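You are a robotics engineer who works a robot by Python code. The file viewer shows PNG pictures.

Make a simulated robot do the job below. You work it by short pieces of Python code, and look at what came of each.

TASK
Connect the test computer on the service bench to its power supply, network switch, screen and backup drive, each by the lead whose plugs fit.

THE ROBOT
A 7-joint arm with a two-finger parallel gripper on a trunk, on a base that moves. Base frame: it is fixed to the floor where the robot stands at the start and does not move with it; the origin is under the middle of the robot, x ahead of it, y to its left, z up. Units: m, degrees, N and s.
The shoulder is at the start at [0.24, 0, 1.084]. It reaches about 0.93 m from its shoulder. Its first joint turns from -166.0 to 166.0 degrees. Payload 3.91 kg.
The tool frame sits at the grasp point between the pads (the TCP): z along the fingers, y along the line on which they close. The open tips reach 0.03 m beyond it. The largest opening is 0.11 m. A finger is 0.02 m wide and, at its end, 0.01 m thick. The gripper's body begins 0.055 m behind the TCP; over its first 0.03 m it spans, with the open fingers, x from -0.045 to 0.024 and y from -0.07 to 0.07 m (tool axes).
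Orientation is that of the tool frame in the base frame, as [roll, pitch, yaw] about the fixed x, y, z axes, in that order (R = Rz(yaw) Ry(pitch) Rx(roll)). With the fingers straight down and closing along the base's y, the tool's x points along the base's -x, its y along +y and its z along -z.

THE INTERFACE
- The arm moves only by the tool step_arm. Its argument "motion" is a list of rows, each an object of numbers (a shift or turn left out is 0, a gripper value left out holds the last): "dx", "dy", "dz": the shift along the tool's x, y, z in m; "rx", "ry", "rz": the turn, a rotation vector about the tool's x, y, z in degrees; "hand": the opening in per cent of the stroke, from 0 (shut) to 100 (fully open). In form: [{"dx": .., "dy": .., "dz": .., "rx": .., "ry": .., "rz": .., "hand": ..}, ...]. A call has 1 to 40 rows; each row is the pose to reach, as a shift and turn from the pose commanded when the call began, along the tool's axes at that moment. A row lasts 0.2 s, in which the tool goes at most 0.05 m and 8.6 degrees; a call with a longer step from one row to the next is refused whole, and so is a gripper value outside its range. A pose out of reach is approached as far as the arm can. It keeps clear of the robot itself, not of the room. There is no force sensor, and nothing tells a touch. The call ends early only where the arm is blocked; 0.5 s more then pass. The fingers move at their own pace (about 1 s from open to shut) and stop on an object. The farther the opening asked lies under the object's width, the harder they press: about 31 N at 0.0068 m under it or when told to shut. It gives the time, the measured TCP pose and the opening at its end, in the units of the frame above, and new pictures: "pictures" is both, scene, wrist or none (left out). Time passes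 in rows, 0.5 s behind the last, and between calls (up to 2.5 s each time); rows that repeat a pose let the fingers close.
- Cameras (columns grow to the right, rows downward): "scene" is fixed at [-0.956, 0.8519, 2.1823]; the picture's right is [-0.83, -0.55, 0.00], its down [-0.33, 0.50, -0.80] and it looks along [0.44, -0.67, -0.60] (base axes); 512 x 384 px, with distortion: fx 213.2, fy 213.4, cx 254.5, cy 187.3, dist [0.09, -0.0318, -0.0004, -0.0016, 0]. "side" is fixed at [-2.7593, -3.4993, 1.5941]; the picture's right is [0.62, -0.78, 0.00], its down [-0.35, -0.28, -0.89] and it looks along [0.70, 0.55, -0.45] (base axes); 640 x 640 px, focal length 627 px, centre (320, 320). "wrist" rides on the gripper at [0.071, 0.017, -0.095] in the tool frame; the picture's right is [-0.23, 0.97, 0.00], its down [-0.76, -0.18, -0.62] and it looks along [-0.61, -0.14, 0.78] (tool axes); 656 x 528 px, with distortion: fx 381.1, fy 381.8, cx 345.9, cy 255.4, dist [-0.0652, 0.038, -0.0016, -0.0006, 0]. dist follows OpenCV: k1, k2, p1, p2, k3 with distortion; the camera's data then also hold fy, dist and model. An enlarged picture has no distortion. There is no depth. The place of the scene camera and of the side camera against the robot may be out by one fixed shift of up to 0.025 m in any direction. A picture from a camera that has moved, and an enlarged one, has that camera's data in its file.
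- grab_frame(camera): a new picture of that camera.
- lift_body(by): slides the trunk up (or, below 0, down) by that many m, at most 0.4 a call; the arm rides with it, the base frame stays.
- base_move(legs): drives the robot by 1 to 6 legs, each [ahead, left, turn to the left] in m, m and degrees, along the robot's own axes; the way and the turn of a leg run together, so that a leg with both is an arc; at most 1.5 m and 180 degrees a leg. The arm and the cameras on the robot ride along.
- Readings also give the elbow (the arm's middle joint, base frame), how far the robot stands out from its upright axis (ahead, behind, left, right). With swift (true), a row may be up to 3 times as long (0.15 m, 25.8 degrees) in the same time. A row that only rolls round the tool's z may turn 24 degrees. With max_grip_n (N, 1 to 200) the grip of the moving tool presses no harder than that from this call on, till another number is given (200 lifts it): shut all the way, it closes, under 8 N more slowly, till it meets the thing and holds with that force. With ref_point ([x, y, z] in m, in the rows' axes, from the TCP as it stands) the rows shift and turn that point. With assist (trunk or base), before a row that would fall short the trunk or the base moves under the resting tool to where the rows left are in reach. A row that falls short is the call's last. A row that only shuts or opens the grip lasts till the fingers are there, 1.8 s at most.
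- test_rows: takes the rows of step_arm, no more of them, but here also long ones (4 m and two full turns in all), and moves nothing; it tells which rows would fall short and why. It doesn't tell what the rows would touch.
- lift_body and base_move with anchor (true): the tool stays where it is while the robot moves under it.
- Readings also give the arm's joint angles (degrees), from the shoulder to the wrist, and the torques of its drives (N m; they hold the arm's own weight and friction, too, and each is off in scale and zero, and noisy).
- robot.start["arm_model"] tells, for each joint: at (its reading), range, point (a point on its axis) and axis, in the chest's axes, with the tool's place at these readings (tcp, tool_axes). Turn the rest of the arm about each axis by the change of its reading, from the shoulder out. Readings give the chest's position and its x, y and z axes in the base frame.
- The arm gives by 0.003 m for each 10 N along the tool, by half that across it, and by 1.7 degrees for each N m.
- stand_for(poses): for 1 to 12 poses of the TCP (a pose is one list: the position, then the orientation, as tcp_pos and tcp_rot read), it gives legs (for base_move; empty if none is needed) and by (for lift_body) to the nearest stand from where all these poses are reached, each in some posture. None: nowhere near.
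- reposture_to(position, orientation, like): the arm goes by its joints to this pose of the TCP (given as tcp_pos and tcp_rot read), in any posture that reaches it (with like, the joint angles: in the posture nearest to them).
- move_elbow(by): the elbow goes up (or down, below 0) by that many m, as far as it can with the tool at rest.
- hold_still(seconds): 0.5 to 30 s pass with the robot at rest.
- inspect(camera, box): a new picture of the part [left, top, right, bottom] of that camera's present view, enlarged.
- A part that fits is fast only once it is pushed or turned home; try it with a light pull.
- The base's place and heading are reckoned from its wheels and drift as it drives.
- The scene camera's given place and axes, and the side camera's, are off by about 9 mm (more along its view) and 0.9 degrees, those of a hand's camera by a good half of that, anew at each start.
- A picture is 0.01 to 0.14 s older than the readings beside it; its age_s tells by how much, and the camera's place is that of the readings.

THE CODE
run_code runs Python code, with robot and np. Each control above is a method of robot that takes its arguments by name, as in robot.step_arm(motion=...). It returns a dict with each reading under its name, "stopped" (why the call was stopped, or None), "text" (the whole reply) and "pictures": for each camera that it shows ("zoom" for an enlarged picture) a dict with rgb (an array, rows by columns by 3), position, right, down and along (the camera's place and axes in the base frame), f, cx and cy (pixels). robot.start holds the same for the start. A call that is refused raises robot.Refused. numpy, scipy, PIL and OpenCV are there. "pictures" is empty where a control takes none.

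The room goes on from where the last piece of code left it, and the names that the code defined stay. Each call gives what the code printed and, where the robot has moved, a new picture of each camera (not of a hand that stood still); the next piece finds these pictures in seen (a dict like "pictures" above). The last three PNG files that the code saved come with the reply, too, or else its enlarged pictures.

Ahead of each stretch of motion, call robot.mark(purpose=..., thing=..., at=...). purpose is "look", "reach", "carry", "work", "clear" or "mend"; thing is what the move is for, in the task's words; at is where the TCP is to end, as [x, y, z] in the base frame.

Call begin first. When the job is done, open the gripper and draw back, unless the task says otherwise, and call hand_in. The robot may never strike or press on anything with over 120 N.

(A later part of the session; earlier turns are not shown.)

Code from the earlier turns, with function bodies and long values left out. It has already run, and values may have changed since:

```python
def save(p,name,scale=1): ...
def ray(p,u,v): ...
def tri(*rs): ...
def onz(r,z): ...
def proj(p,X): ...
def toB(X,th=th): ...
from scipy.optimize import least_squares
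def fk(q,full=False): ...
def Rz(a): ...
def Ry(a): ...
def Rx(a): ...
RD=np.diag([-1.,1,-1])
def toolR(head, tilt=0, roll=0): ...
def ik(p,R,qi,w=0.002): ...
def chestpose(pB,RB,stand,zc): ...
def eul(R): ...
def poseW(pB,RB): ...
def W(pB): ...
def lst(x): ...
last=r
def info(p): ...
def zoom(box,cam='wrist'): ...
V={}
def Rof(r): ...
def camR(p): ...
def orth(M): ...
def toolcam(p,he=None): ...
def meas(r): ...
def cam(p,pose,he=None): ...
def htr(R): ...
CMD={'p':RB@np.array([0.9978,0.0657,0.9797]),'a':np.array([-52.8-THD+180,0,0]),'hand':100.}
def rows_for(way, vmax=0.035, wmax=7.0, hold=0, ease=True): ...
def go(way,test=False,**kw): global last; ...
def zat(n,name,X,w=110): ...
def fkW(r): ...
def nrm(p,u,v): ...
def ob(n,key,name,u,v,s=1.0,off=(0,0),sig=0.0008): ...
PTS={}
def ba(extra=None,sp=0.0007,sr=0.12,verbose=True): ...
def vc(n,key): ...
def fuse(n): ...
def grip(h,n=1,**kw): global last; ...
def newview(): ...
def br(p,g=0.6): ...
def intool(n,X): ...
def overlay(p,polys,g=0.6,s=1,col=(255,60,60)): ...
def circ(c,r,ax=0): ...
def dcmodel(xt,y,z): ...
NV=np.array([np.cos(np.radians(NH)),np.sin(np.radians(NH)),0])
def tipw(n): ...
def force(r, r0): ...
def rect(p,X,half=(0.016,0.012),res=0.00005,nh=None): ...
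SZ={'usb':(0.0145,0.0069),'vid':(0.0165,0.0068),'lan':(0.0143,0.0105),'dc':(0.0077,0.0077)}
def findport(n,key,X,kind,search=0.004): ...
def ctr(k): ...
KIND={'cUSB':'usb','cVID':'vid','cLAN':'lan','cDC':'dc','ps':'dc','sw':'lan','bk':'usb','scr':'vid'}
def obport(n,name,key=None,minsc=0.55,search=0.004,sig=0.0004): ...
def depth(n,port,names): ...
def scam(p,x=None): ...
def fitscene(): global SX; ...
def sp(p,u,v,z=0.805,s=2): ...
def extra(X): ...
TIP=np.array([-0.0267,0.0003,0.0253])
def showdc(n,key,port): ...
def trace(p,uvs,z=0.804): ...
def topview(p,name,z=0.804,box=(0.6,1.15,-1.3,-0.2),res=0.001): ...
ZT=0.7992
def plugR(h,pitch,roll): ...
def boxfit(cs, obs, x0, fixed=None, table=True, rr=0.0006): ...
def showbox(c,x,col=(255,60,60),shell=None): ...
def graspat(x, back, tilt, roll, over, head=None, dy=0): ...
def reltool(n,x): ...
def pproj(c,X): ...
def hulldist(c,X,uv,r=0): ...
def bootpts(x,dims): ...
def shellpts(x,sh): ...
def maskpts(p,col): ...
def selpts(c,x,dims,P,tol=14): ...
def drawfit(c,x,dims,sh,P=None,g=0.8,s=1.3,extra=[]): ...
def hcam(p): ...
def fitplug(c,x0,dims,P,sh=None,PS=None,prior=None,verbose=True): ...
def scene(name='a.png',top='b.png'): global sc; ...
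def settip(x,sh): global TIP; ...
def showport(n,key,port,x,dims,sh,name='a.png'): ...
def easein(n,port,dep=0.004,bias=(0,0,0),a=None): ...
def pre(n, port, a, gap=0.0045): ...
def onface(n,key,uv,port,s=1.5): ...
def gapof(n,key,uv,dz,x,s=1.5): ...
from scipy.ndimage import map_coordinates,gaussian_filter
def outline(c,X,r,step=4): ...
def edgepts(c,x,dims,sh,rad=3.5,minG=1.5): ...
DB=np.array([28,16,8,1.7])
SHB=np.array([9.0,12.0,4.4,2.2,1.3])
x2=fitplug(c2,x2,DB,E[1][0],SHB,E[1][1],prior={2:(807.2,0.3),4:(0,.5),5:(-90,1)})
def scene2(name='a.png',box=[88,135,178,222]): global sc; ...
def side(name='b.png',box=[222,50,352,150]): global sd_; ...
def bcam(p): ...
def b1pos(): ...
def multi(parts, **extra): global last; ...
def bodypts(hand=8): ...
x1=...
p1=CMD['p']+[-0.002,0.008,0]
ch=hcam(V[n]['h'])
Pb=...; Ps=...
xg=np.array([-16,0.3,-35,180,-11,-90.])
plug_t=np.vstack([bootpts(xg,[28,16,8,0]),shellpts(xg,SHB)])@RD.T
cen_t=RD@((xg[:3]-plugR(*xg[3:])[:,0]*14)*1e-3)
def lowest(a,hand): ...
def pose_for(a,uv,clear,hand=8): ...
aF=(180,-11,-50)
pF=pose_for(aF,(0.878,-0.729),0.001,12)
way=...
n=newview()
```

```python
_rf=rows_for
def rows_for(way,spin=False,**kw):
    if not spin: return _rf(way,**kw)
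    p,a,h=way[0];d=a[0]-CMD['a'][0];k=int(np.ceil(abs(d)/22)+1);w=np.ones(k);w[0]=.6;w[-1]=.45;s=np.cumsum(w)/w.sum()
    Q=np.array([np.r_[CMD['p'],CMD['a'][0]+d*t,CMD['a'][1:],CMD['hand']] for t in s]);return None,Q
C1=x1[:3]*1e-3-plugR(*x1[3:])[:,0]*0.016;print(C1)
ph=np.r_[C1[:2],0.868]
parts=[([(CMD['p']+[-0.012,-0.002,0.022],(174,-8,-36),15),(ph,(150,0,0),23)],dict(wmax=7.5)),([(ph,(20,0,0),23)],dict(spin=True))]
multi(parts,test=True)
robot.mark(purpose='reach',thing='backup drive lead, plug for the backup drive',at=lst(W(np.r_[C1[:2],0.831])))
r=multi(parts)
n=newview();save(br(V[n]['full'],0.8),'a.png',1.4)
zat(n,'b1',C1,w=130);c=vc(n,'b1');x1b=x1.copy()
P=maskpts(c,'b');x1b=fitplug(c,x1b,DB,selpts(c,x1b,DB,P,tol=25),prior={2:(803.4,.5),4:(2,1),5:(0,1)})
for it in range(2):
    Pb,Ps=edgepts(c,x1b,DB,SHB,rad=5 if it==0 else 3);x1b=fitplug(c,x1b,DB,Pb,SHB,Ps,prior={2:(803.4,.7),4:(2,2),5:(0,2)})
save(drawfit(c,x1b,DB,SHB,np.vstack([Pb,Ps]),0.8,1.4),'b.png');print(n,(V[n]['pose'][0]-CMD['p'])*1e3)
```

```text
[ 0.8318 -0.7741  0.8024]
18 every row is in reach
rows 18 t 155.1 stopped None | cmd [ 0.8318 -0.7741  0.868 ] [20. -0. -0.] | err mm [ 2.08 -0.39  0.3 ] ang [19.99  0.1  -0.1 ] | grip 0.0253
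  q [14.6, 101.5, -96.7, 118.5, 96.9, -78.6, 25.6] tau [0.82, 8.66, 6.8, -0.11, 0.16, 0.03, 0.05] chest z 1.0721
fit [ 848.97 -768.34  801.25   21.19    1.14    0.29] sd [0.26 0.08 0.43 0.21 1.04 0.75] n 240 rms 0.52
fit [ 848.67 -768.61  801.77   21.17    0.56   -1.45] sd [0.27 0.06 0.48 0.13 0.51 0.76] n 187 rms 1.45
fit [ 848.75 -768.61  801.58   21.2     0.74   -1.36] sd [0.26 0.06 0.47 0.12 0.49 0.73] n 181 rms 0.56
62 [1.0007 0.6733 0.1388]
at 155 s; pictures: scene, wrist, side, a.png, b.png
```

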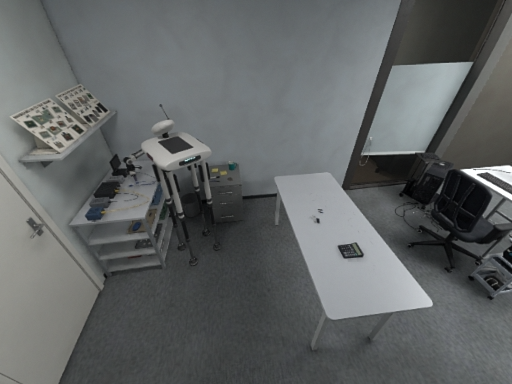

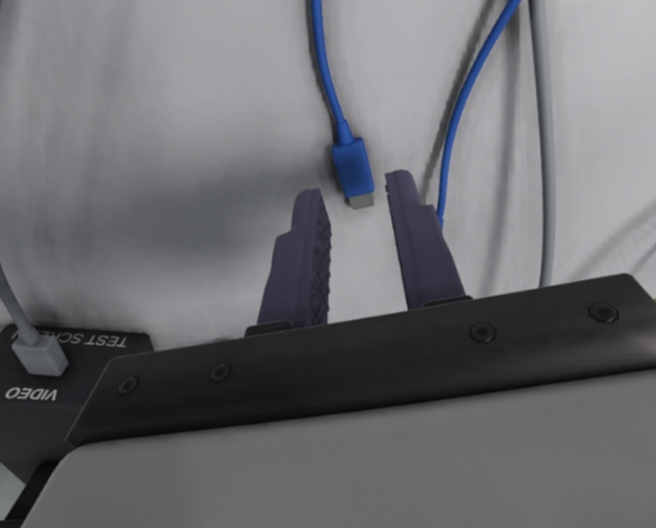

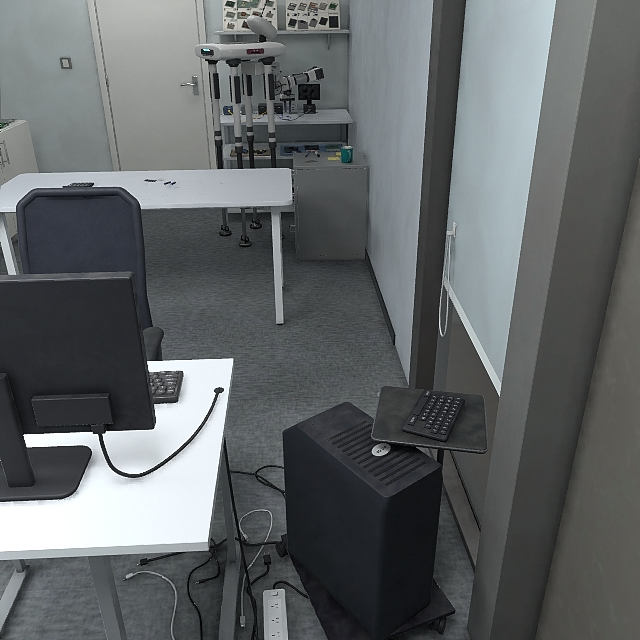

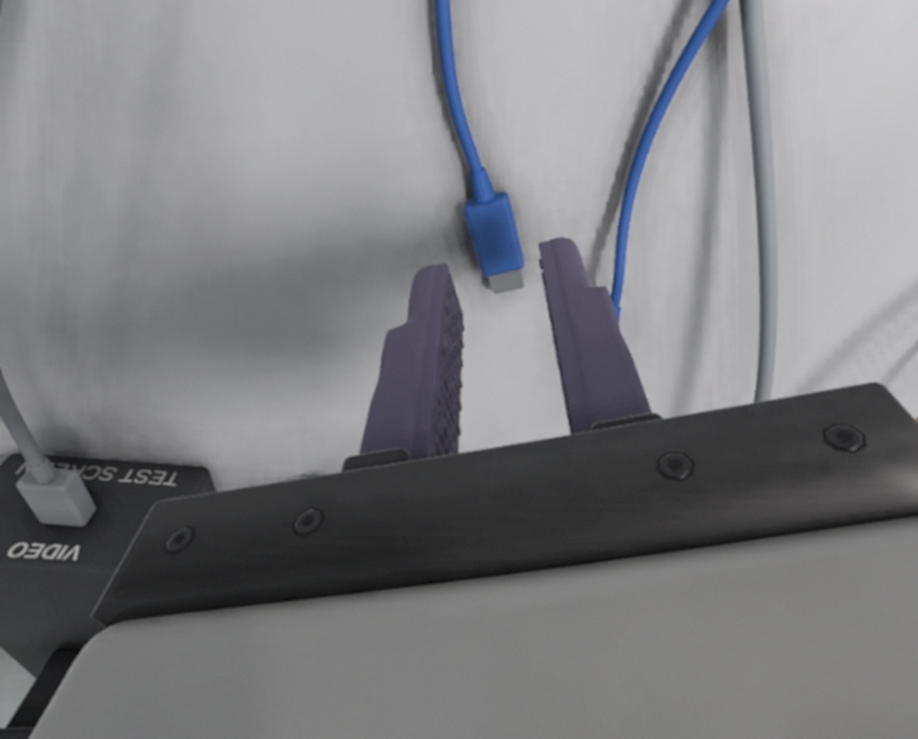

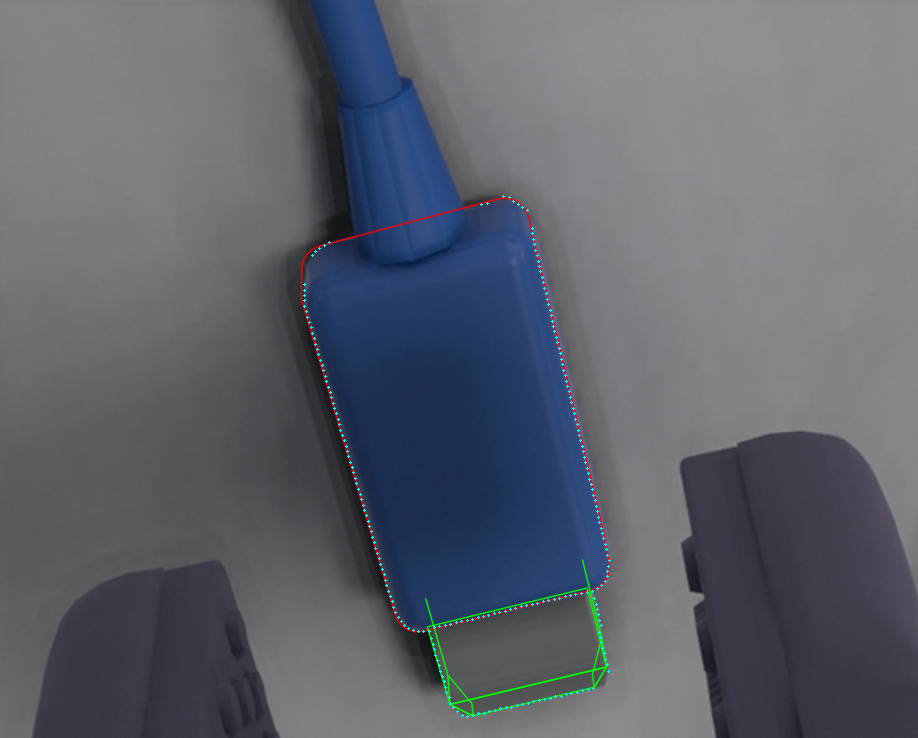

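```python
def fitdims(c,x,D,S,zc=None,it=2):
    for k in range(it):
        Pb,Ps=edgepts(c,x,D,S,rad=3)
        def f(p):
            x,D,S=p[:6],p[6:10],p[10:15]
            return np.concatenate([hulldist(c,bootpts(x,D),Pb,D[3]*1e-3)/1.5,hulldist(c,shellpts(x,S),Ps)/1.5,[(x[2]-799.2-D[2]/2-0.2)/0.1,x[4]/0.7,x[5]/0.5],(D-[28,16,7.8,1.6])/[1,1,.2,.3],(S-[9,12,4.4,2.2,1.3])/[.5,.3,.15,.4,.3]])
        s=least_squares(f,np.r_[x,D,S],loss='soft_l1');x,D,S=s.x[:6],s.x[6:10],s.x[10:15]
    return x,D,S
x1c,DBn,SHn=fitdims(c,x1b,DB,SHB);print(x1c,DBn,SHn)
off=V[n]['pose'][0]-CMD['p']
C1=x1c[:3]*1e-3-plugR(*x1c[3:])[:,0]*0.016
pg=np.r_[C1[:2]-off[:2],0.8305];ag=(x1c[3],0,0);print(pg,ag)
r0=last
r=multi([([(pg+[0,0,0.012],ag,22),(pg,ag,22)],dict(vmax=0.013))])
print(force(r,r0))
r=grip(0)
n=newview();V[n]['h']=zoom([285,150,435,270]);save(br(V[n]['h'],0.8),'b.png',1.3)
ch=hcam(V[n]['h']);xh=np.array([16,0,-27.5,0,0,0.])
for it in range(3):
    Pb,Ps=edgepts(ch,xh,DBn,SHn,rad=7 if it==0 else 3);xh=fitplug(ch,xh,DBn,Pb,SHn,Ps,prior={2:(-27.5,1),4:(0,1.5),5:(0,1)})
save(drawfit(ch,xh,DBn,SHn,np.vstack([Pb,Ps]),0.8,1.3),'a.png')
```

```text
[ 847.4406 -768.9038  803.5156   21.1707   -0.0244   -0.4416] [27.366  15.5545  8.2321  1.5358] [ 8.9457 11.8974  4.3815  1.7476  0.8822]
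[ 0.8315 -0.7754  0.8305] (np.float64(21.17070761963233), 0, 0)
rows 5 t 156.5 stopped None | cmd [ 0.8315 -0.7754  0.8305] [21.1707  0.      0.    ] | err mm [ 0.19 -0.22  0.8 ] ang [21.19 -0.   -0.1 ] | grip 0.0253
  q [13.8, 98.2, -101.6, 118.1, 91.8, -75.9, 25.2] tau [-0.68, 9.2, 5.91, -0.21, 0.15, 0.05, 0.06] chest z 1.076
[ 0.3  0.4 -1.4]
t 157.3 grip 0.0152 None err [ 0.26 -0.15  0.8 ] [21.19 -0.   -0.1 ] tau [0.28, 9.62, 6.66, 0.19, 0.16, -0.1, 0.09]
fit [ 15.72  -0.09 -26.39  -0.57   0.69   1.08] sd [0.44 0.12 0.72 0.27 1.19 1.29] n 36 rms 2.51
fit [ 15.4   -0.01 -25.73  -0.92   0.92   0.77] sd [0.41 0.12 0.64 0.29 0.96 1.04] n 20 rms 0.84
fit [ 14.44   0.21 -24.23  -1.16  -0.15   0.45] sd [0.38 0.12 0.6  0.23 0.83 0.8 ] n 30 rms 1.2
at 157 s; pictures: scene, wrist, side, b.png, a.png
```

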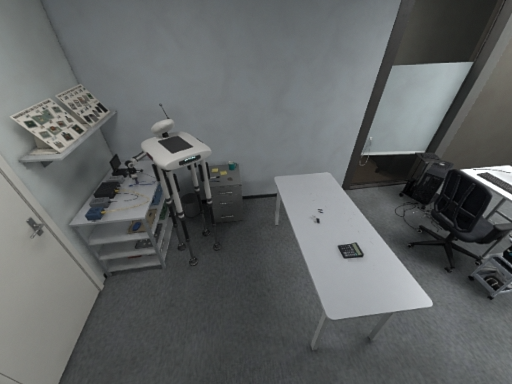

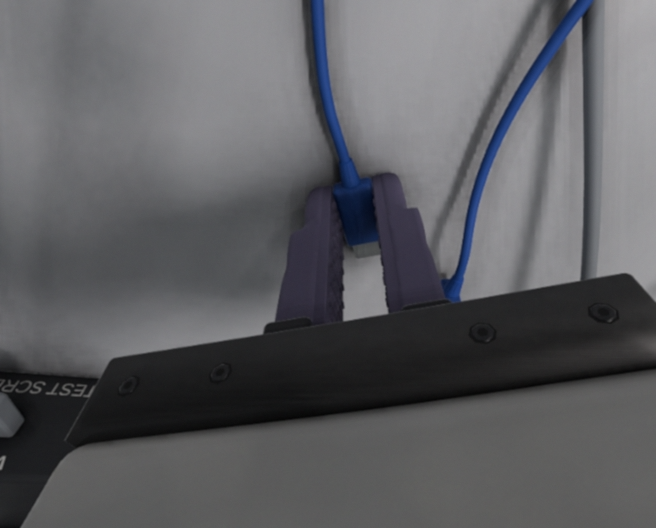

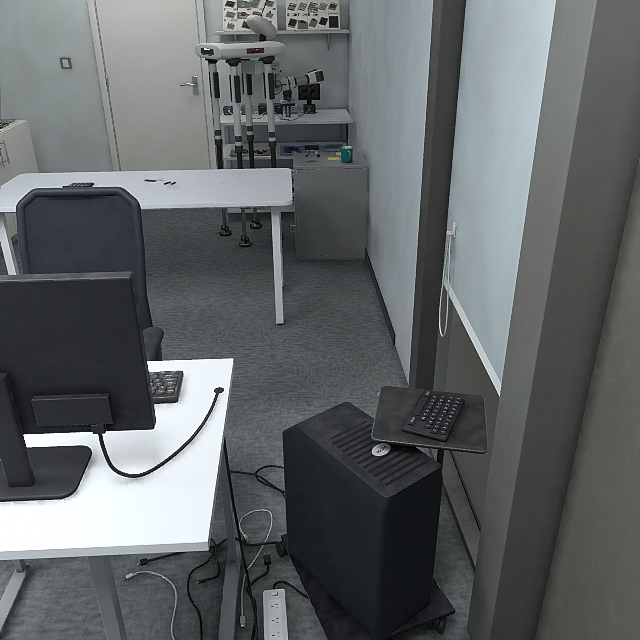

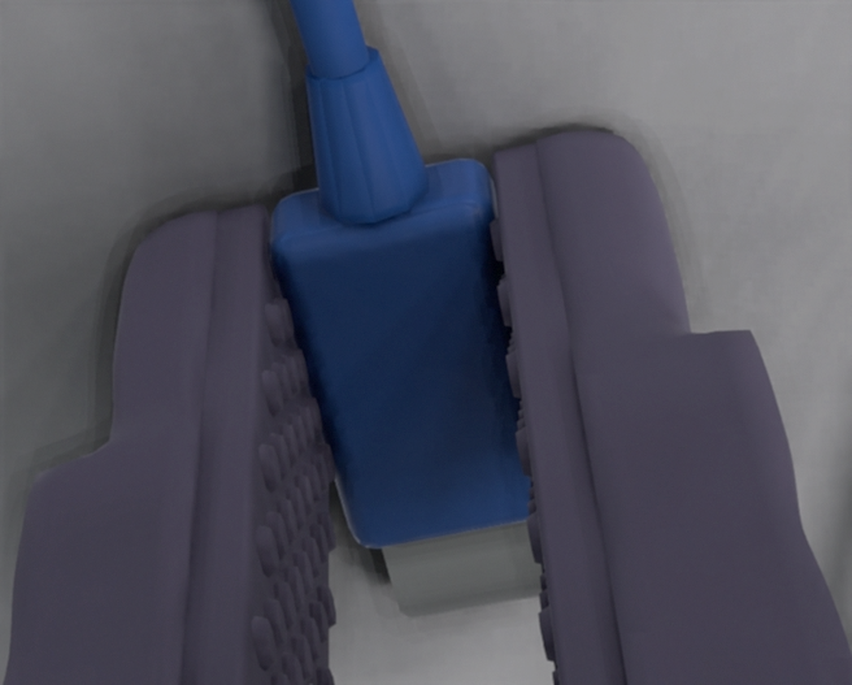

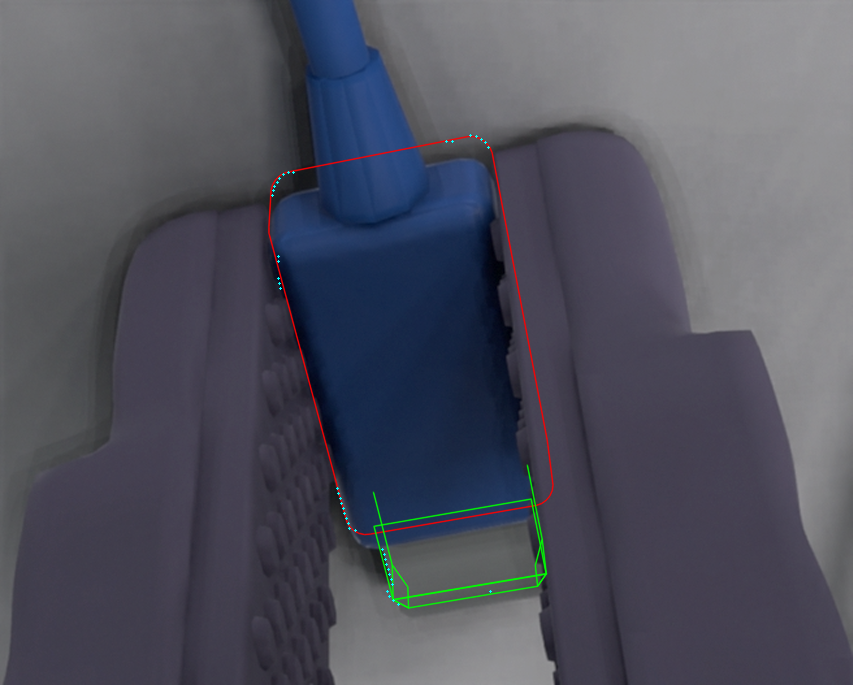

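```python
def inhand(ch,x0,D,S,zp=(-27.6,0.7)):
    pr={2:zp,4:(0,1.5),5:(0,1),3:(0,1),1:(0,0.4)}
    P=maskpts(ch,'b');x=np.array(x0,float)
    for tol in(30,10): x=fitplug(ch,x,D,selpts(ch,x,D,P,tol=tol),prior=pr,verbose=False)
    print('mask',np.round(x,2))
    for it in range(2):
        Pb,Ps=edgepts(ch,x,D,S,rad=3,minG=1.0);x=fitplug(ch,x,D,np.vstack([Pb,selpts(ch,x,D,P,tol=3)]),S,Ps if len(Ps) else None,prior=pr)
    return x,np.vstack([Pb,Ps,selpts(ch,x,D,P,tol=3)])
xh,PP=inhand(ch,[17.3,0,-27.6,0,0,0],DBn,SHn)
save(drawfit(ch,xh,DBn,SHn,PP,0.8,1.5),'a.png')
```

```text
mask [ 21.04  -0.51 -30.43   0.66  12.69  -3.3 ]
fit [ 19.99  -0.31 -29.06   0.14  10.36  -0.03] sd [0.24 0.07 0.32 0.18 0.54 0.69] n 152 rms 1.29
fit [ 19.58  -0.2  -28.52   0.1    9.74   1.  ] sd [0.21 0.06 0.28 0.17 0.49 0.78] n 145 rms 0.92
at 157 s; pictures: a.png
```

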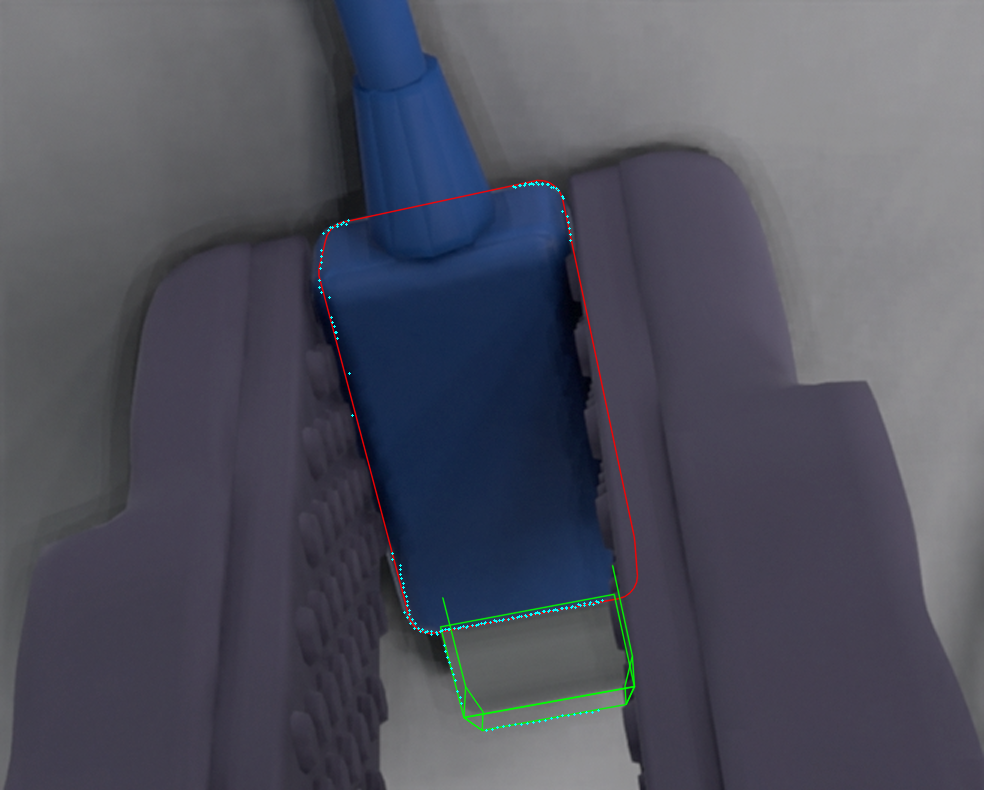

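```python
nH=n
nrev=[k for k in V if k>50 and 'b1' in V[k] and abs(V[k]['cmd'][0][2]-0.8355)<1e-3][0];print(nrev)
views=[(vc(48,'b2b'),x2.copy()),(vc(nrev,'b1'),x1+[1,0,0,0,0,0]),(vc(62,'b1'),x1b.copy())]
D=DB.copy();S=np.array([9.2,12,4.4,2.0,1.1]);X=[v[1] for v in views]
for it in range(4):
    E=[edgepts(c,x,D,S,rad=4 if it<2 else 2.5) for (c,_),x in zip(views,X)]
    def f(p):
        D=p[18:22];S=p[22:27];X=p[:18].reshape(3,6);r=[]
        for (c,_),x,(Pb,Ps) in zip(views,X,E):
            r+=[hulldist(c,bootpts(x,D),Pb,D[3]*1e-3)/1.5,hulldist(c,shellpts(x,S),Ps)/1.5]
        r+=[[(X[0,2]-799.2-D[1]/2)/1.0,X[0,4]/0.5,(X[0,5]+90)/0.7],(X[1]-X[2])/[1.2,1.2,1,1,.3,.3],[(X[1,2]-799.2-D[2]/2-D[0]*np.radians(max(X[1,4],0)))/1.0,X[1,5]/0.5]]
        r+=[(D-[28,15.7,8,1.5])/[2,.2,.3,.3],(S-[9.2,12,4.5,2,1.2])/[1,.3,.2,.5,.5]]
        return np.concatenate(r)
    s=least_squares(f,np.r_[np.ravel(X),D,S],loss='soft_l1');X=list(s.x[:18].reshape(3,6));D=s.x[18:22];S=s.x[22:27]
print(np.round(X,2),D,S)
ims=[drawfit(c,x,D,S,np.vstack(e),0.8,1.0) for (c,_),x,e in zip(views,X,E)]
save(np.hstack(ims[:2]),'a.png',1.2)
V[nH]['h1']=zoom([300,160,410,248]);V[nH]['h2']=zoom([310,190,420,278])
save(np.hstack([br(V[nH]['h1'],0.6),br(V[nH]['h2'],0.6)]),'b.png',1.3)
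z2=robot.inspect(camera='scene',box=[128,178,144,190])['pictures']['zoom'];save(z2,'c.png',2);V[nH]['sc2']=z2
```

```text
57
[[ 748.   -436.5   807.96  194.68   -0.07  -90.29]
 [ 847.98 -768.31  803.64   20.1     0.65   -0.74]
 [ 848.46 -768.72  802.02   21.07    0.59   -1.  ]] [27.783  15.8357  8.3194  1.9069] [ 9.0561 11.7569  4.3766  1.9243  1.2516]
at 157 s; pictures: a.png, b.png, c.png
```

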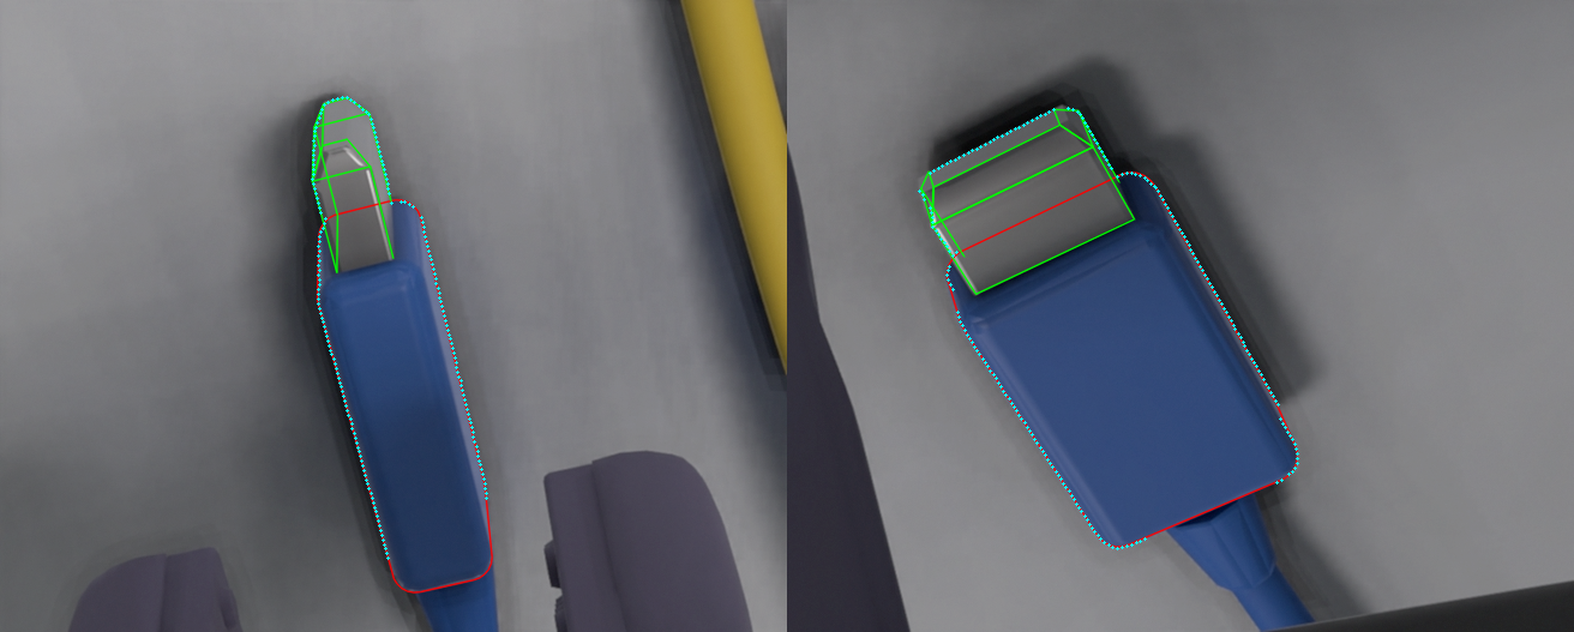

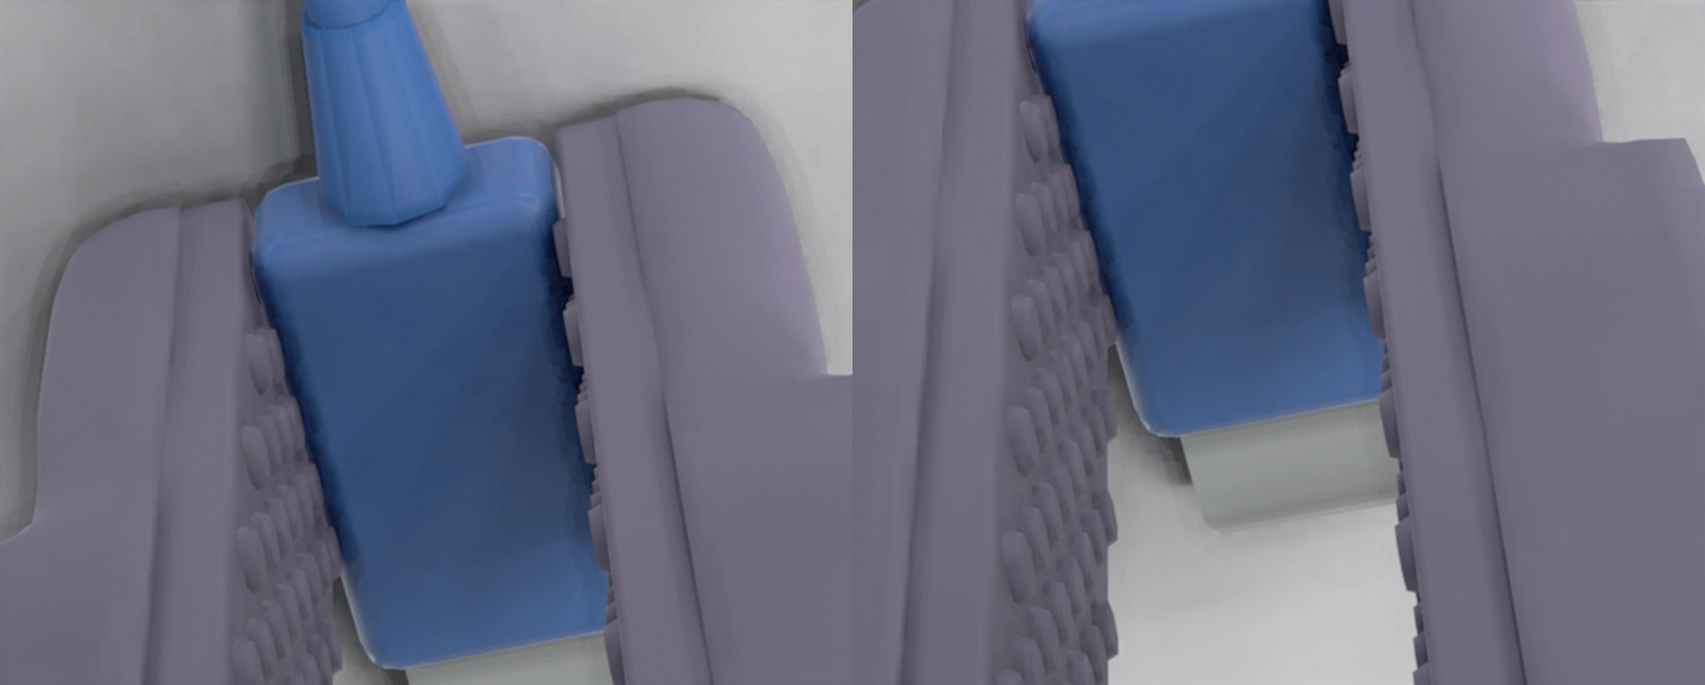

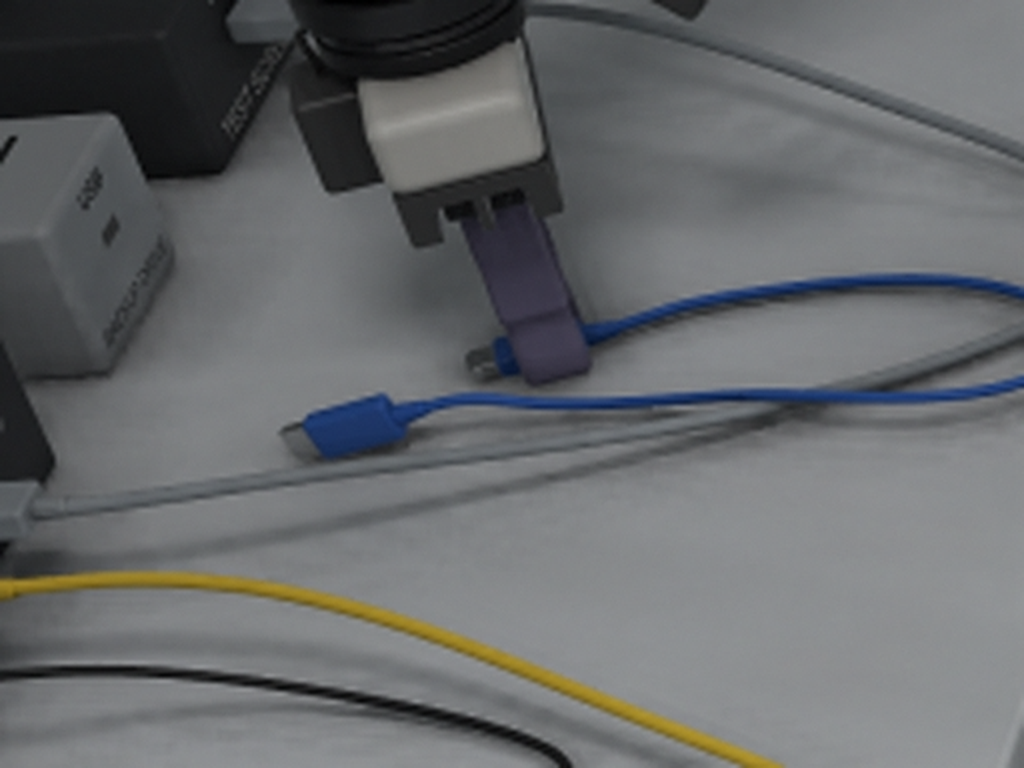

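```python
DB=D.copy();SHB=S.copy()
def segpts(pic,segs,scale=1.0,rad=4,k=7):
    f=gaussian_filter(pic['rgb'].astype(np.float32)**0.7,(0.8,0.8,0));out=[]
    for a,b in segs:
        a=np.array(a,float)/scale;b=np.array(b,float)/scale;t=(b-a)/np.linalg.norm(b-a);N=np.array([-t[1],t[0]]);ds=np.arange(-rad-1,rad+1.01,0.25)
        for s_ in np.linspace(0,1,k):
            p=a+(b-a)*s_
            prof=np.stack([sum(map_coordinates(f[...,ch_],((p+t*o)[None]+ds[:,None]*N-0.5)[:,::-1].T,order=1) for o in(-2,0,2)) for ch_ in range(3)],1)
            G=np.linalg.norm(prof[8:]-prof[:-8],axis=1);out.append(p+N*ds[4:-4][G.argmax()])
    return np.array(out)
c1=hcam(V[nH]['h1']);c2=hcam(V[nH]['h2'])
B1=segpts(c1,[((285,184),(312,178)),((475,144),(510,137)),((553,175),(557,210)),((256,220),(254,250)),((415,664),(590,634)),((343,585),(360,635))],1.3)
S2=segpts(c2,[((330,445),(343,485)),((385,528),(535,501))],1.3)
def fit2(pairs,x0,pr):
    def f(x):
        r=[hulldist(c,bootpts(x,DB),P,DB[3]*1e-3)/1.5 if k=='b' else hulldist(c,shellpts(x,SHB),P)/1.5 for c,k,P in pairs]
        return np.concatenate(r+[[(x[i]-m)/s for i,(m,s) in pr.items()]])
    s=least_squares(f,np.array(x0,float),loss='soft_l1');sd=np.sqrt(np.diag(np.linalg.inv(s.jac.T@s.jac)))
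    print(np.round(s.x,2),'sd',np.round(sd,2),'cost',round(s.cost,1),'tip',np.round(s.x[:3]+plugR(*s.x[3:])[:,0]*SHB[0],2));return s.x
pairs=[(c1,'b',B1),(c2,'s',S2)]
for pr in({5:(0,.5)},{4:(0.6,.05),5:(0,.5)},{4:(5,.05),5:(0,.5)}):
    x=fit2(pairs,[17.5,0,-27.6,0,0,0],pr)
xh=fit2(pairs,[17.5,0,-27.6,0,0,0],{4:(0.6,.5),5:(0,.5)})
save(np.hstack([drawfit(c1,xh,DB,SHB,B1,0.7,1.3),drawfit(c2,xh,DB,SHB,S2,0.7,1.3)]),'a.png')
print('expected from hover view',reltool(nH,X[2]))
```

```text
[ 17.84  -0.15 -27.03  -0.21   0.46   0.2 ] sd [0.27 0.06 0.36 0.12 0.52 0.44] cost 15.0 tip [ 26.9   -0.18 -26.95]
[ 17.9   -0.16 -27.1   -0.21   0.6    0.22] sd [0.13 0.05 0.23 0.12 0.05 0.44] cost 15.0 tip [ 26.96  -0.19 -27.01]
[ 19.63  -0.46 -29.14  -0.12   4.98   1.13] sd [0.19 0.06 0.36 0.19 0.06 0.85] cost 43.6 tip [ 28.65  -0.48 -28.36]
[ 17.87  -0.15 -27.06  -0.21   0.53   0.21] sd [0.21 0.06 0.3  0.12 0.36 0.44] cost 15.0 tip [ 26.93  -0.18 -26.98]
expected from hover view (array([-18.1056,  -0.0676,  27.8477]), array([-0.0784,  0.597 , -0.9002]))
at 157 s; pictures: a.png
```

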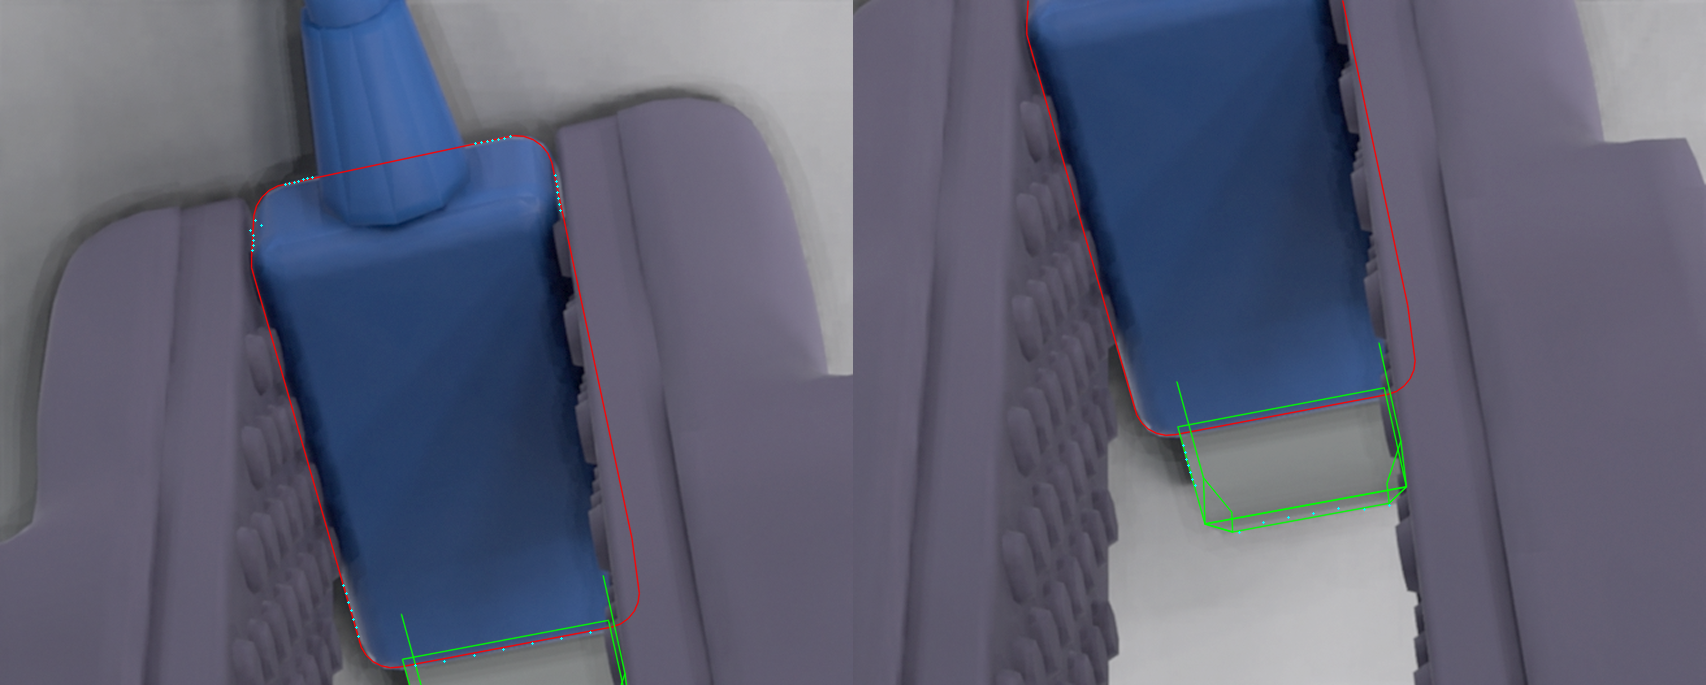

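```python
settip(xh,SHB);an=(0.8-xh[3],-xh[4],-xh[5]);port='bk'
pp=PTS[port]-0.006*NV-toolR(*an)@TIP;print(pp,an,KIND[port],SZ[KIND[port]])
way=[(CMD['p']+[0.012,-0.004,0.018],(18,0,0),0),(pp-NV*0.028+[0,0.002,0.001],(3,an[1],an[2]),0),(pp,an,0)]
robot.mark(purpose='carry',thing='backup drive lead, plug for the backup drive',at=lst(W(pp)))
r=go(way,vmax=0.02)
n=newview();V[n]['port']=zoom([310,205,420,293]);print(n)
obport(n,port,'port')
for nm in('cUSB',): obport(n,nm)
ba(extra=extra,verbose=False);showport(n,'port',port,xh,DB,SHB)
print(PTS[port],(V[n]['fit'][0]-CMD['p'])*1e3)
save(br(V[n]['full'],0.8),'b.png',1.4);scene2('c.png',[105,160,160,205])
```

```text
[ 0.9451 -0.8179  0.8618] (np.float64(1.0069006567416487), np.float64(-0.5330624407384287), np.float64(-0.2100282238961897)) usb (0.0145, 0.0069)
rows 9 t 159.6 stopped None | cmd [ 0.9451 -0.8179  0.8618] [ 1.0069 -0.5331 -0.21  ] | err mm [ 0.18 -0.53 -0.19] ang [ 1.09 -0.5  -0.5 ] | grip 0.0152
  q [3.0, 98.7, -99.4, 92.2, 98.2, -80.9, 29.9] tau [0.14, 11.55, 6.76, -0.27, 0.09, 0.02, 0.03] chest z 1.0743
64
   64 bk score 0.65 off mm [-0.    0.2  -0.15]
   64 cUSB score 0.84 off mm [ 0.   -0.25 -0.25]
resid [ 6.34  0.7  -0.84] plug angles [ 0.84  0.14 -0.29]
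[ 0.9778 -0.8174  0.8346] [-0.4343 -0.2674  0.8436]
at 160 s; pictures: scene, wrist, side, a.png, b.png, c.png
```

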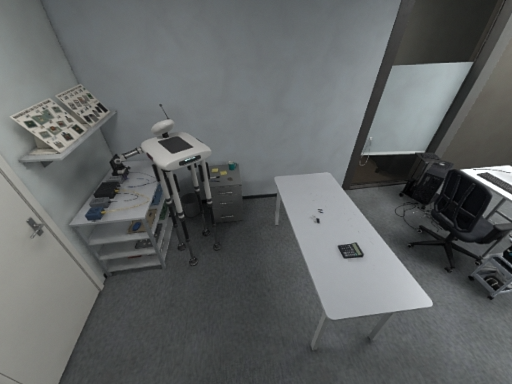

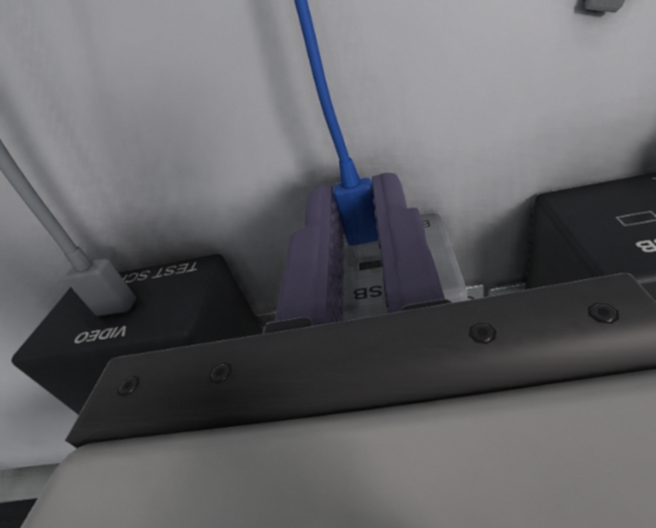

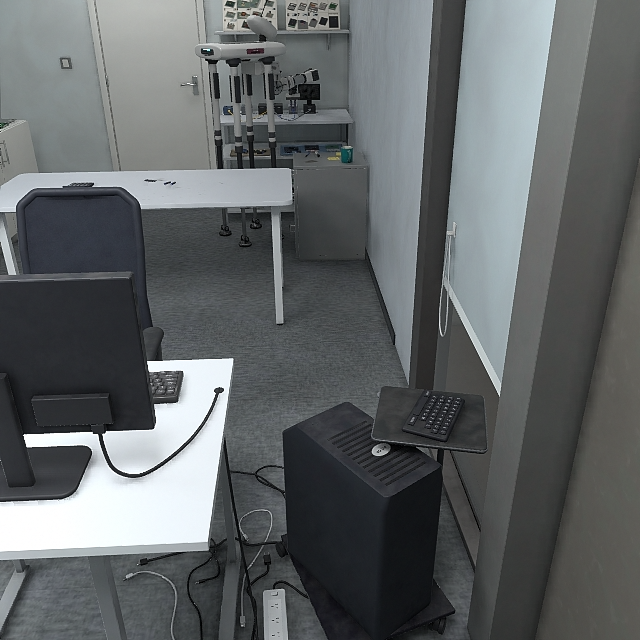

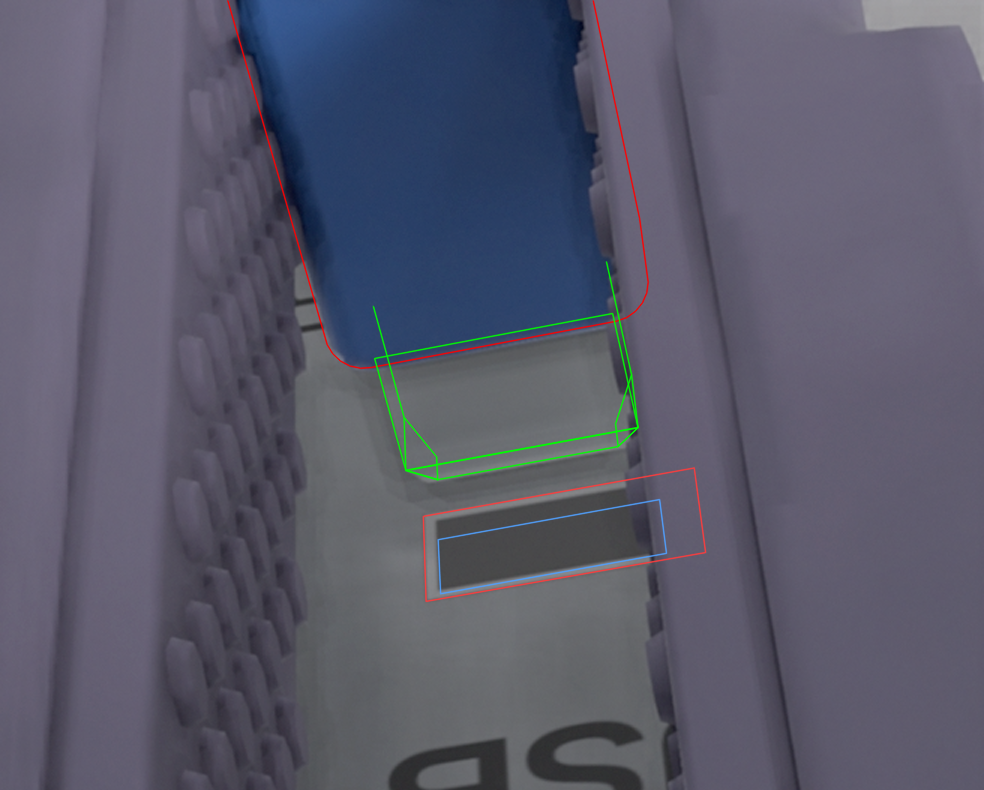

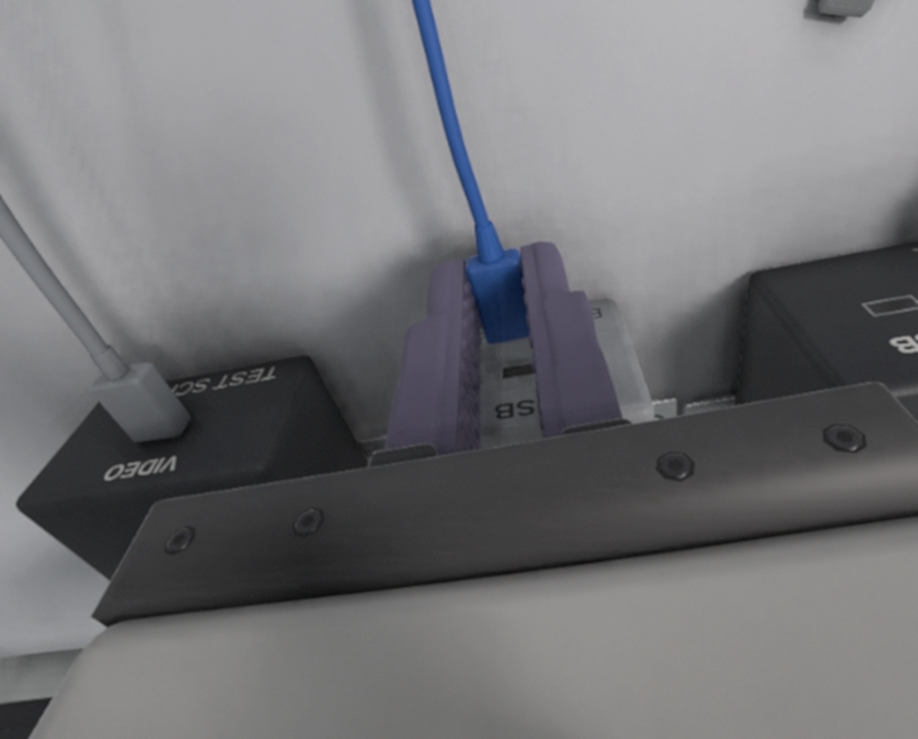

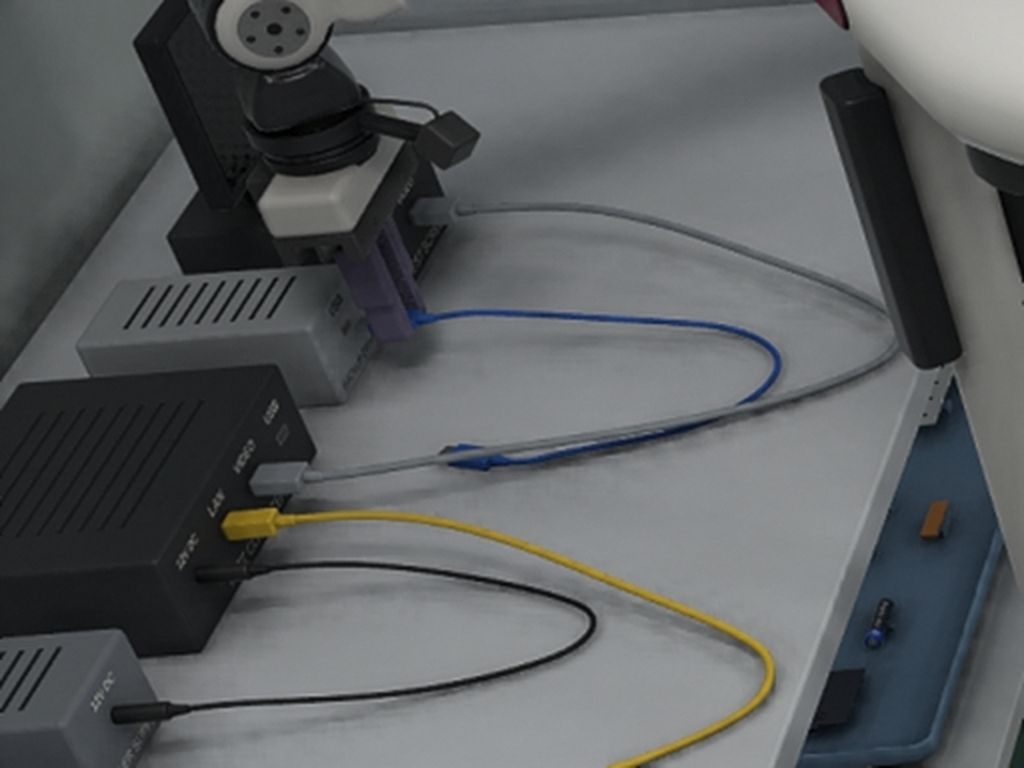

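```python
robot.mark(purpose='work',thing='backup drive lead, into the backup drive',at=lst(W(CMD['p']+NV*0.0155)))
r0=last
r=easein(n,port,0.004,bias=(0,0,-0.0002));print('F',force(r,r0))
n=newview();V[n]['port']=zoom([310,205,420,293])
obport(n,'cUSB');obport(n,port,'port',minsc=0.6)
ba(extra=extra,verbose=False);showport(n,'port',port,xh,DB,SHB);save(br(V[n]['port'],0.7),'b.png',1.5)
print((V[n]['fit'][0]-CMD['p'])*1e3 if 'fit' in V[n] else None)
```

```text
rows 5 t 160.9 stopped None | cmd [ 0.9555 -0.8172  0.8607] [ 1.0069 -0.5331 -0.21  ] | err mm [-1.25 -0.04  1.05] ang [ 0.99 -0.8  -0.6 ] | grip 0.0152
  q [1.2, 98.2, -99.5, 89.5, 98.3, -81.7, 29.1] tau [-2.47, 11.49, 8.16, -1.44, -0.29, 1.25, 0.02] chest z 1.0743
F [ 5.8  1.6 -0.7]
   65 cUSB score 0.76 off mm [ 0.01 -0.55  0.75]
   65 bk score 0.47 off mm [-0.    0.1   0.95]
resid [-2.79 -0.57  0.17] plug angles [ 0.75 -0.29 -0.43]
[-1.4138  0.3542  1.1104]
at 161 s; pictures: scene, wrist, side, a.png, b.png
```

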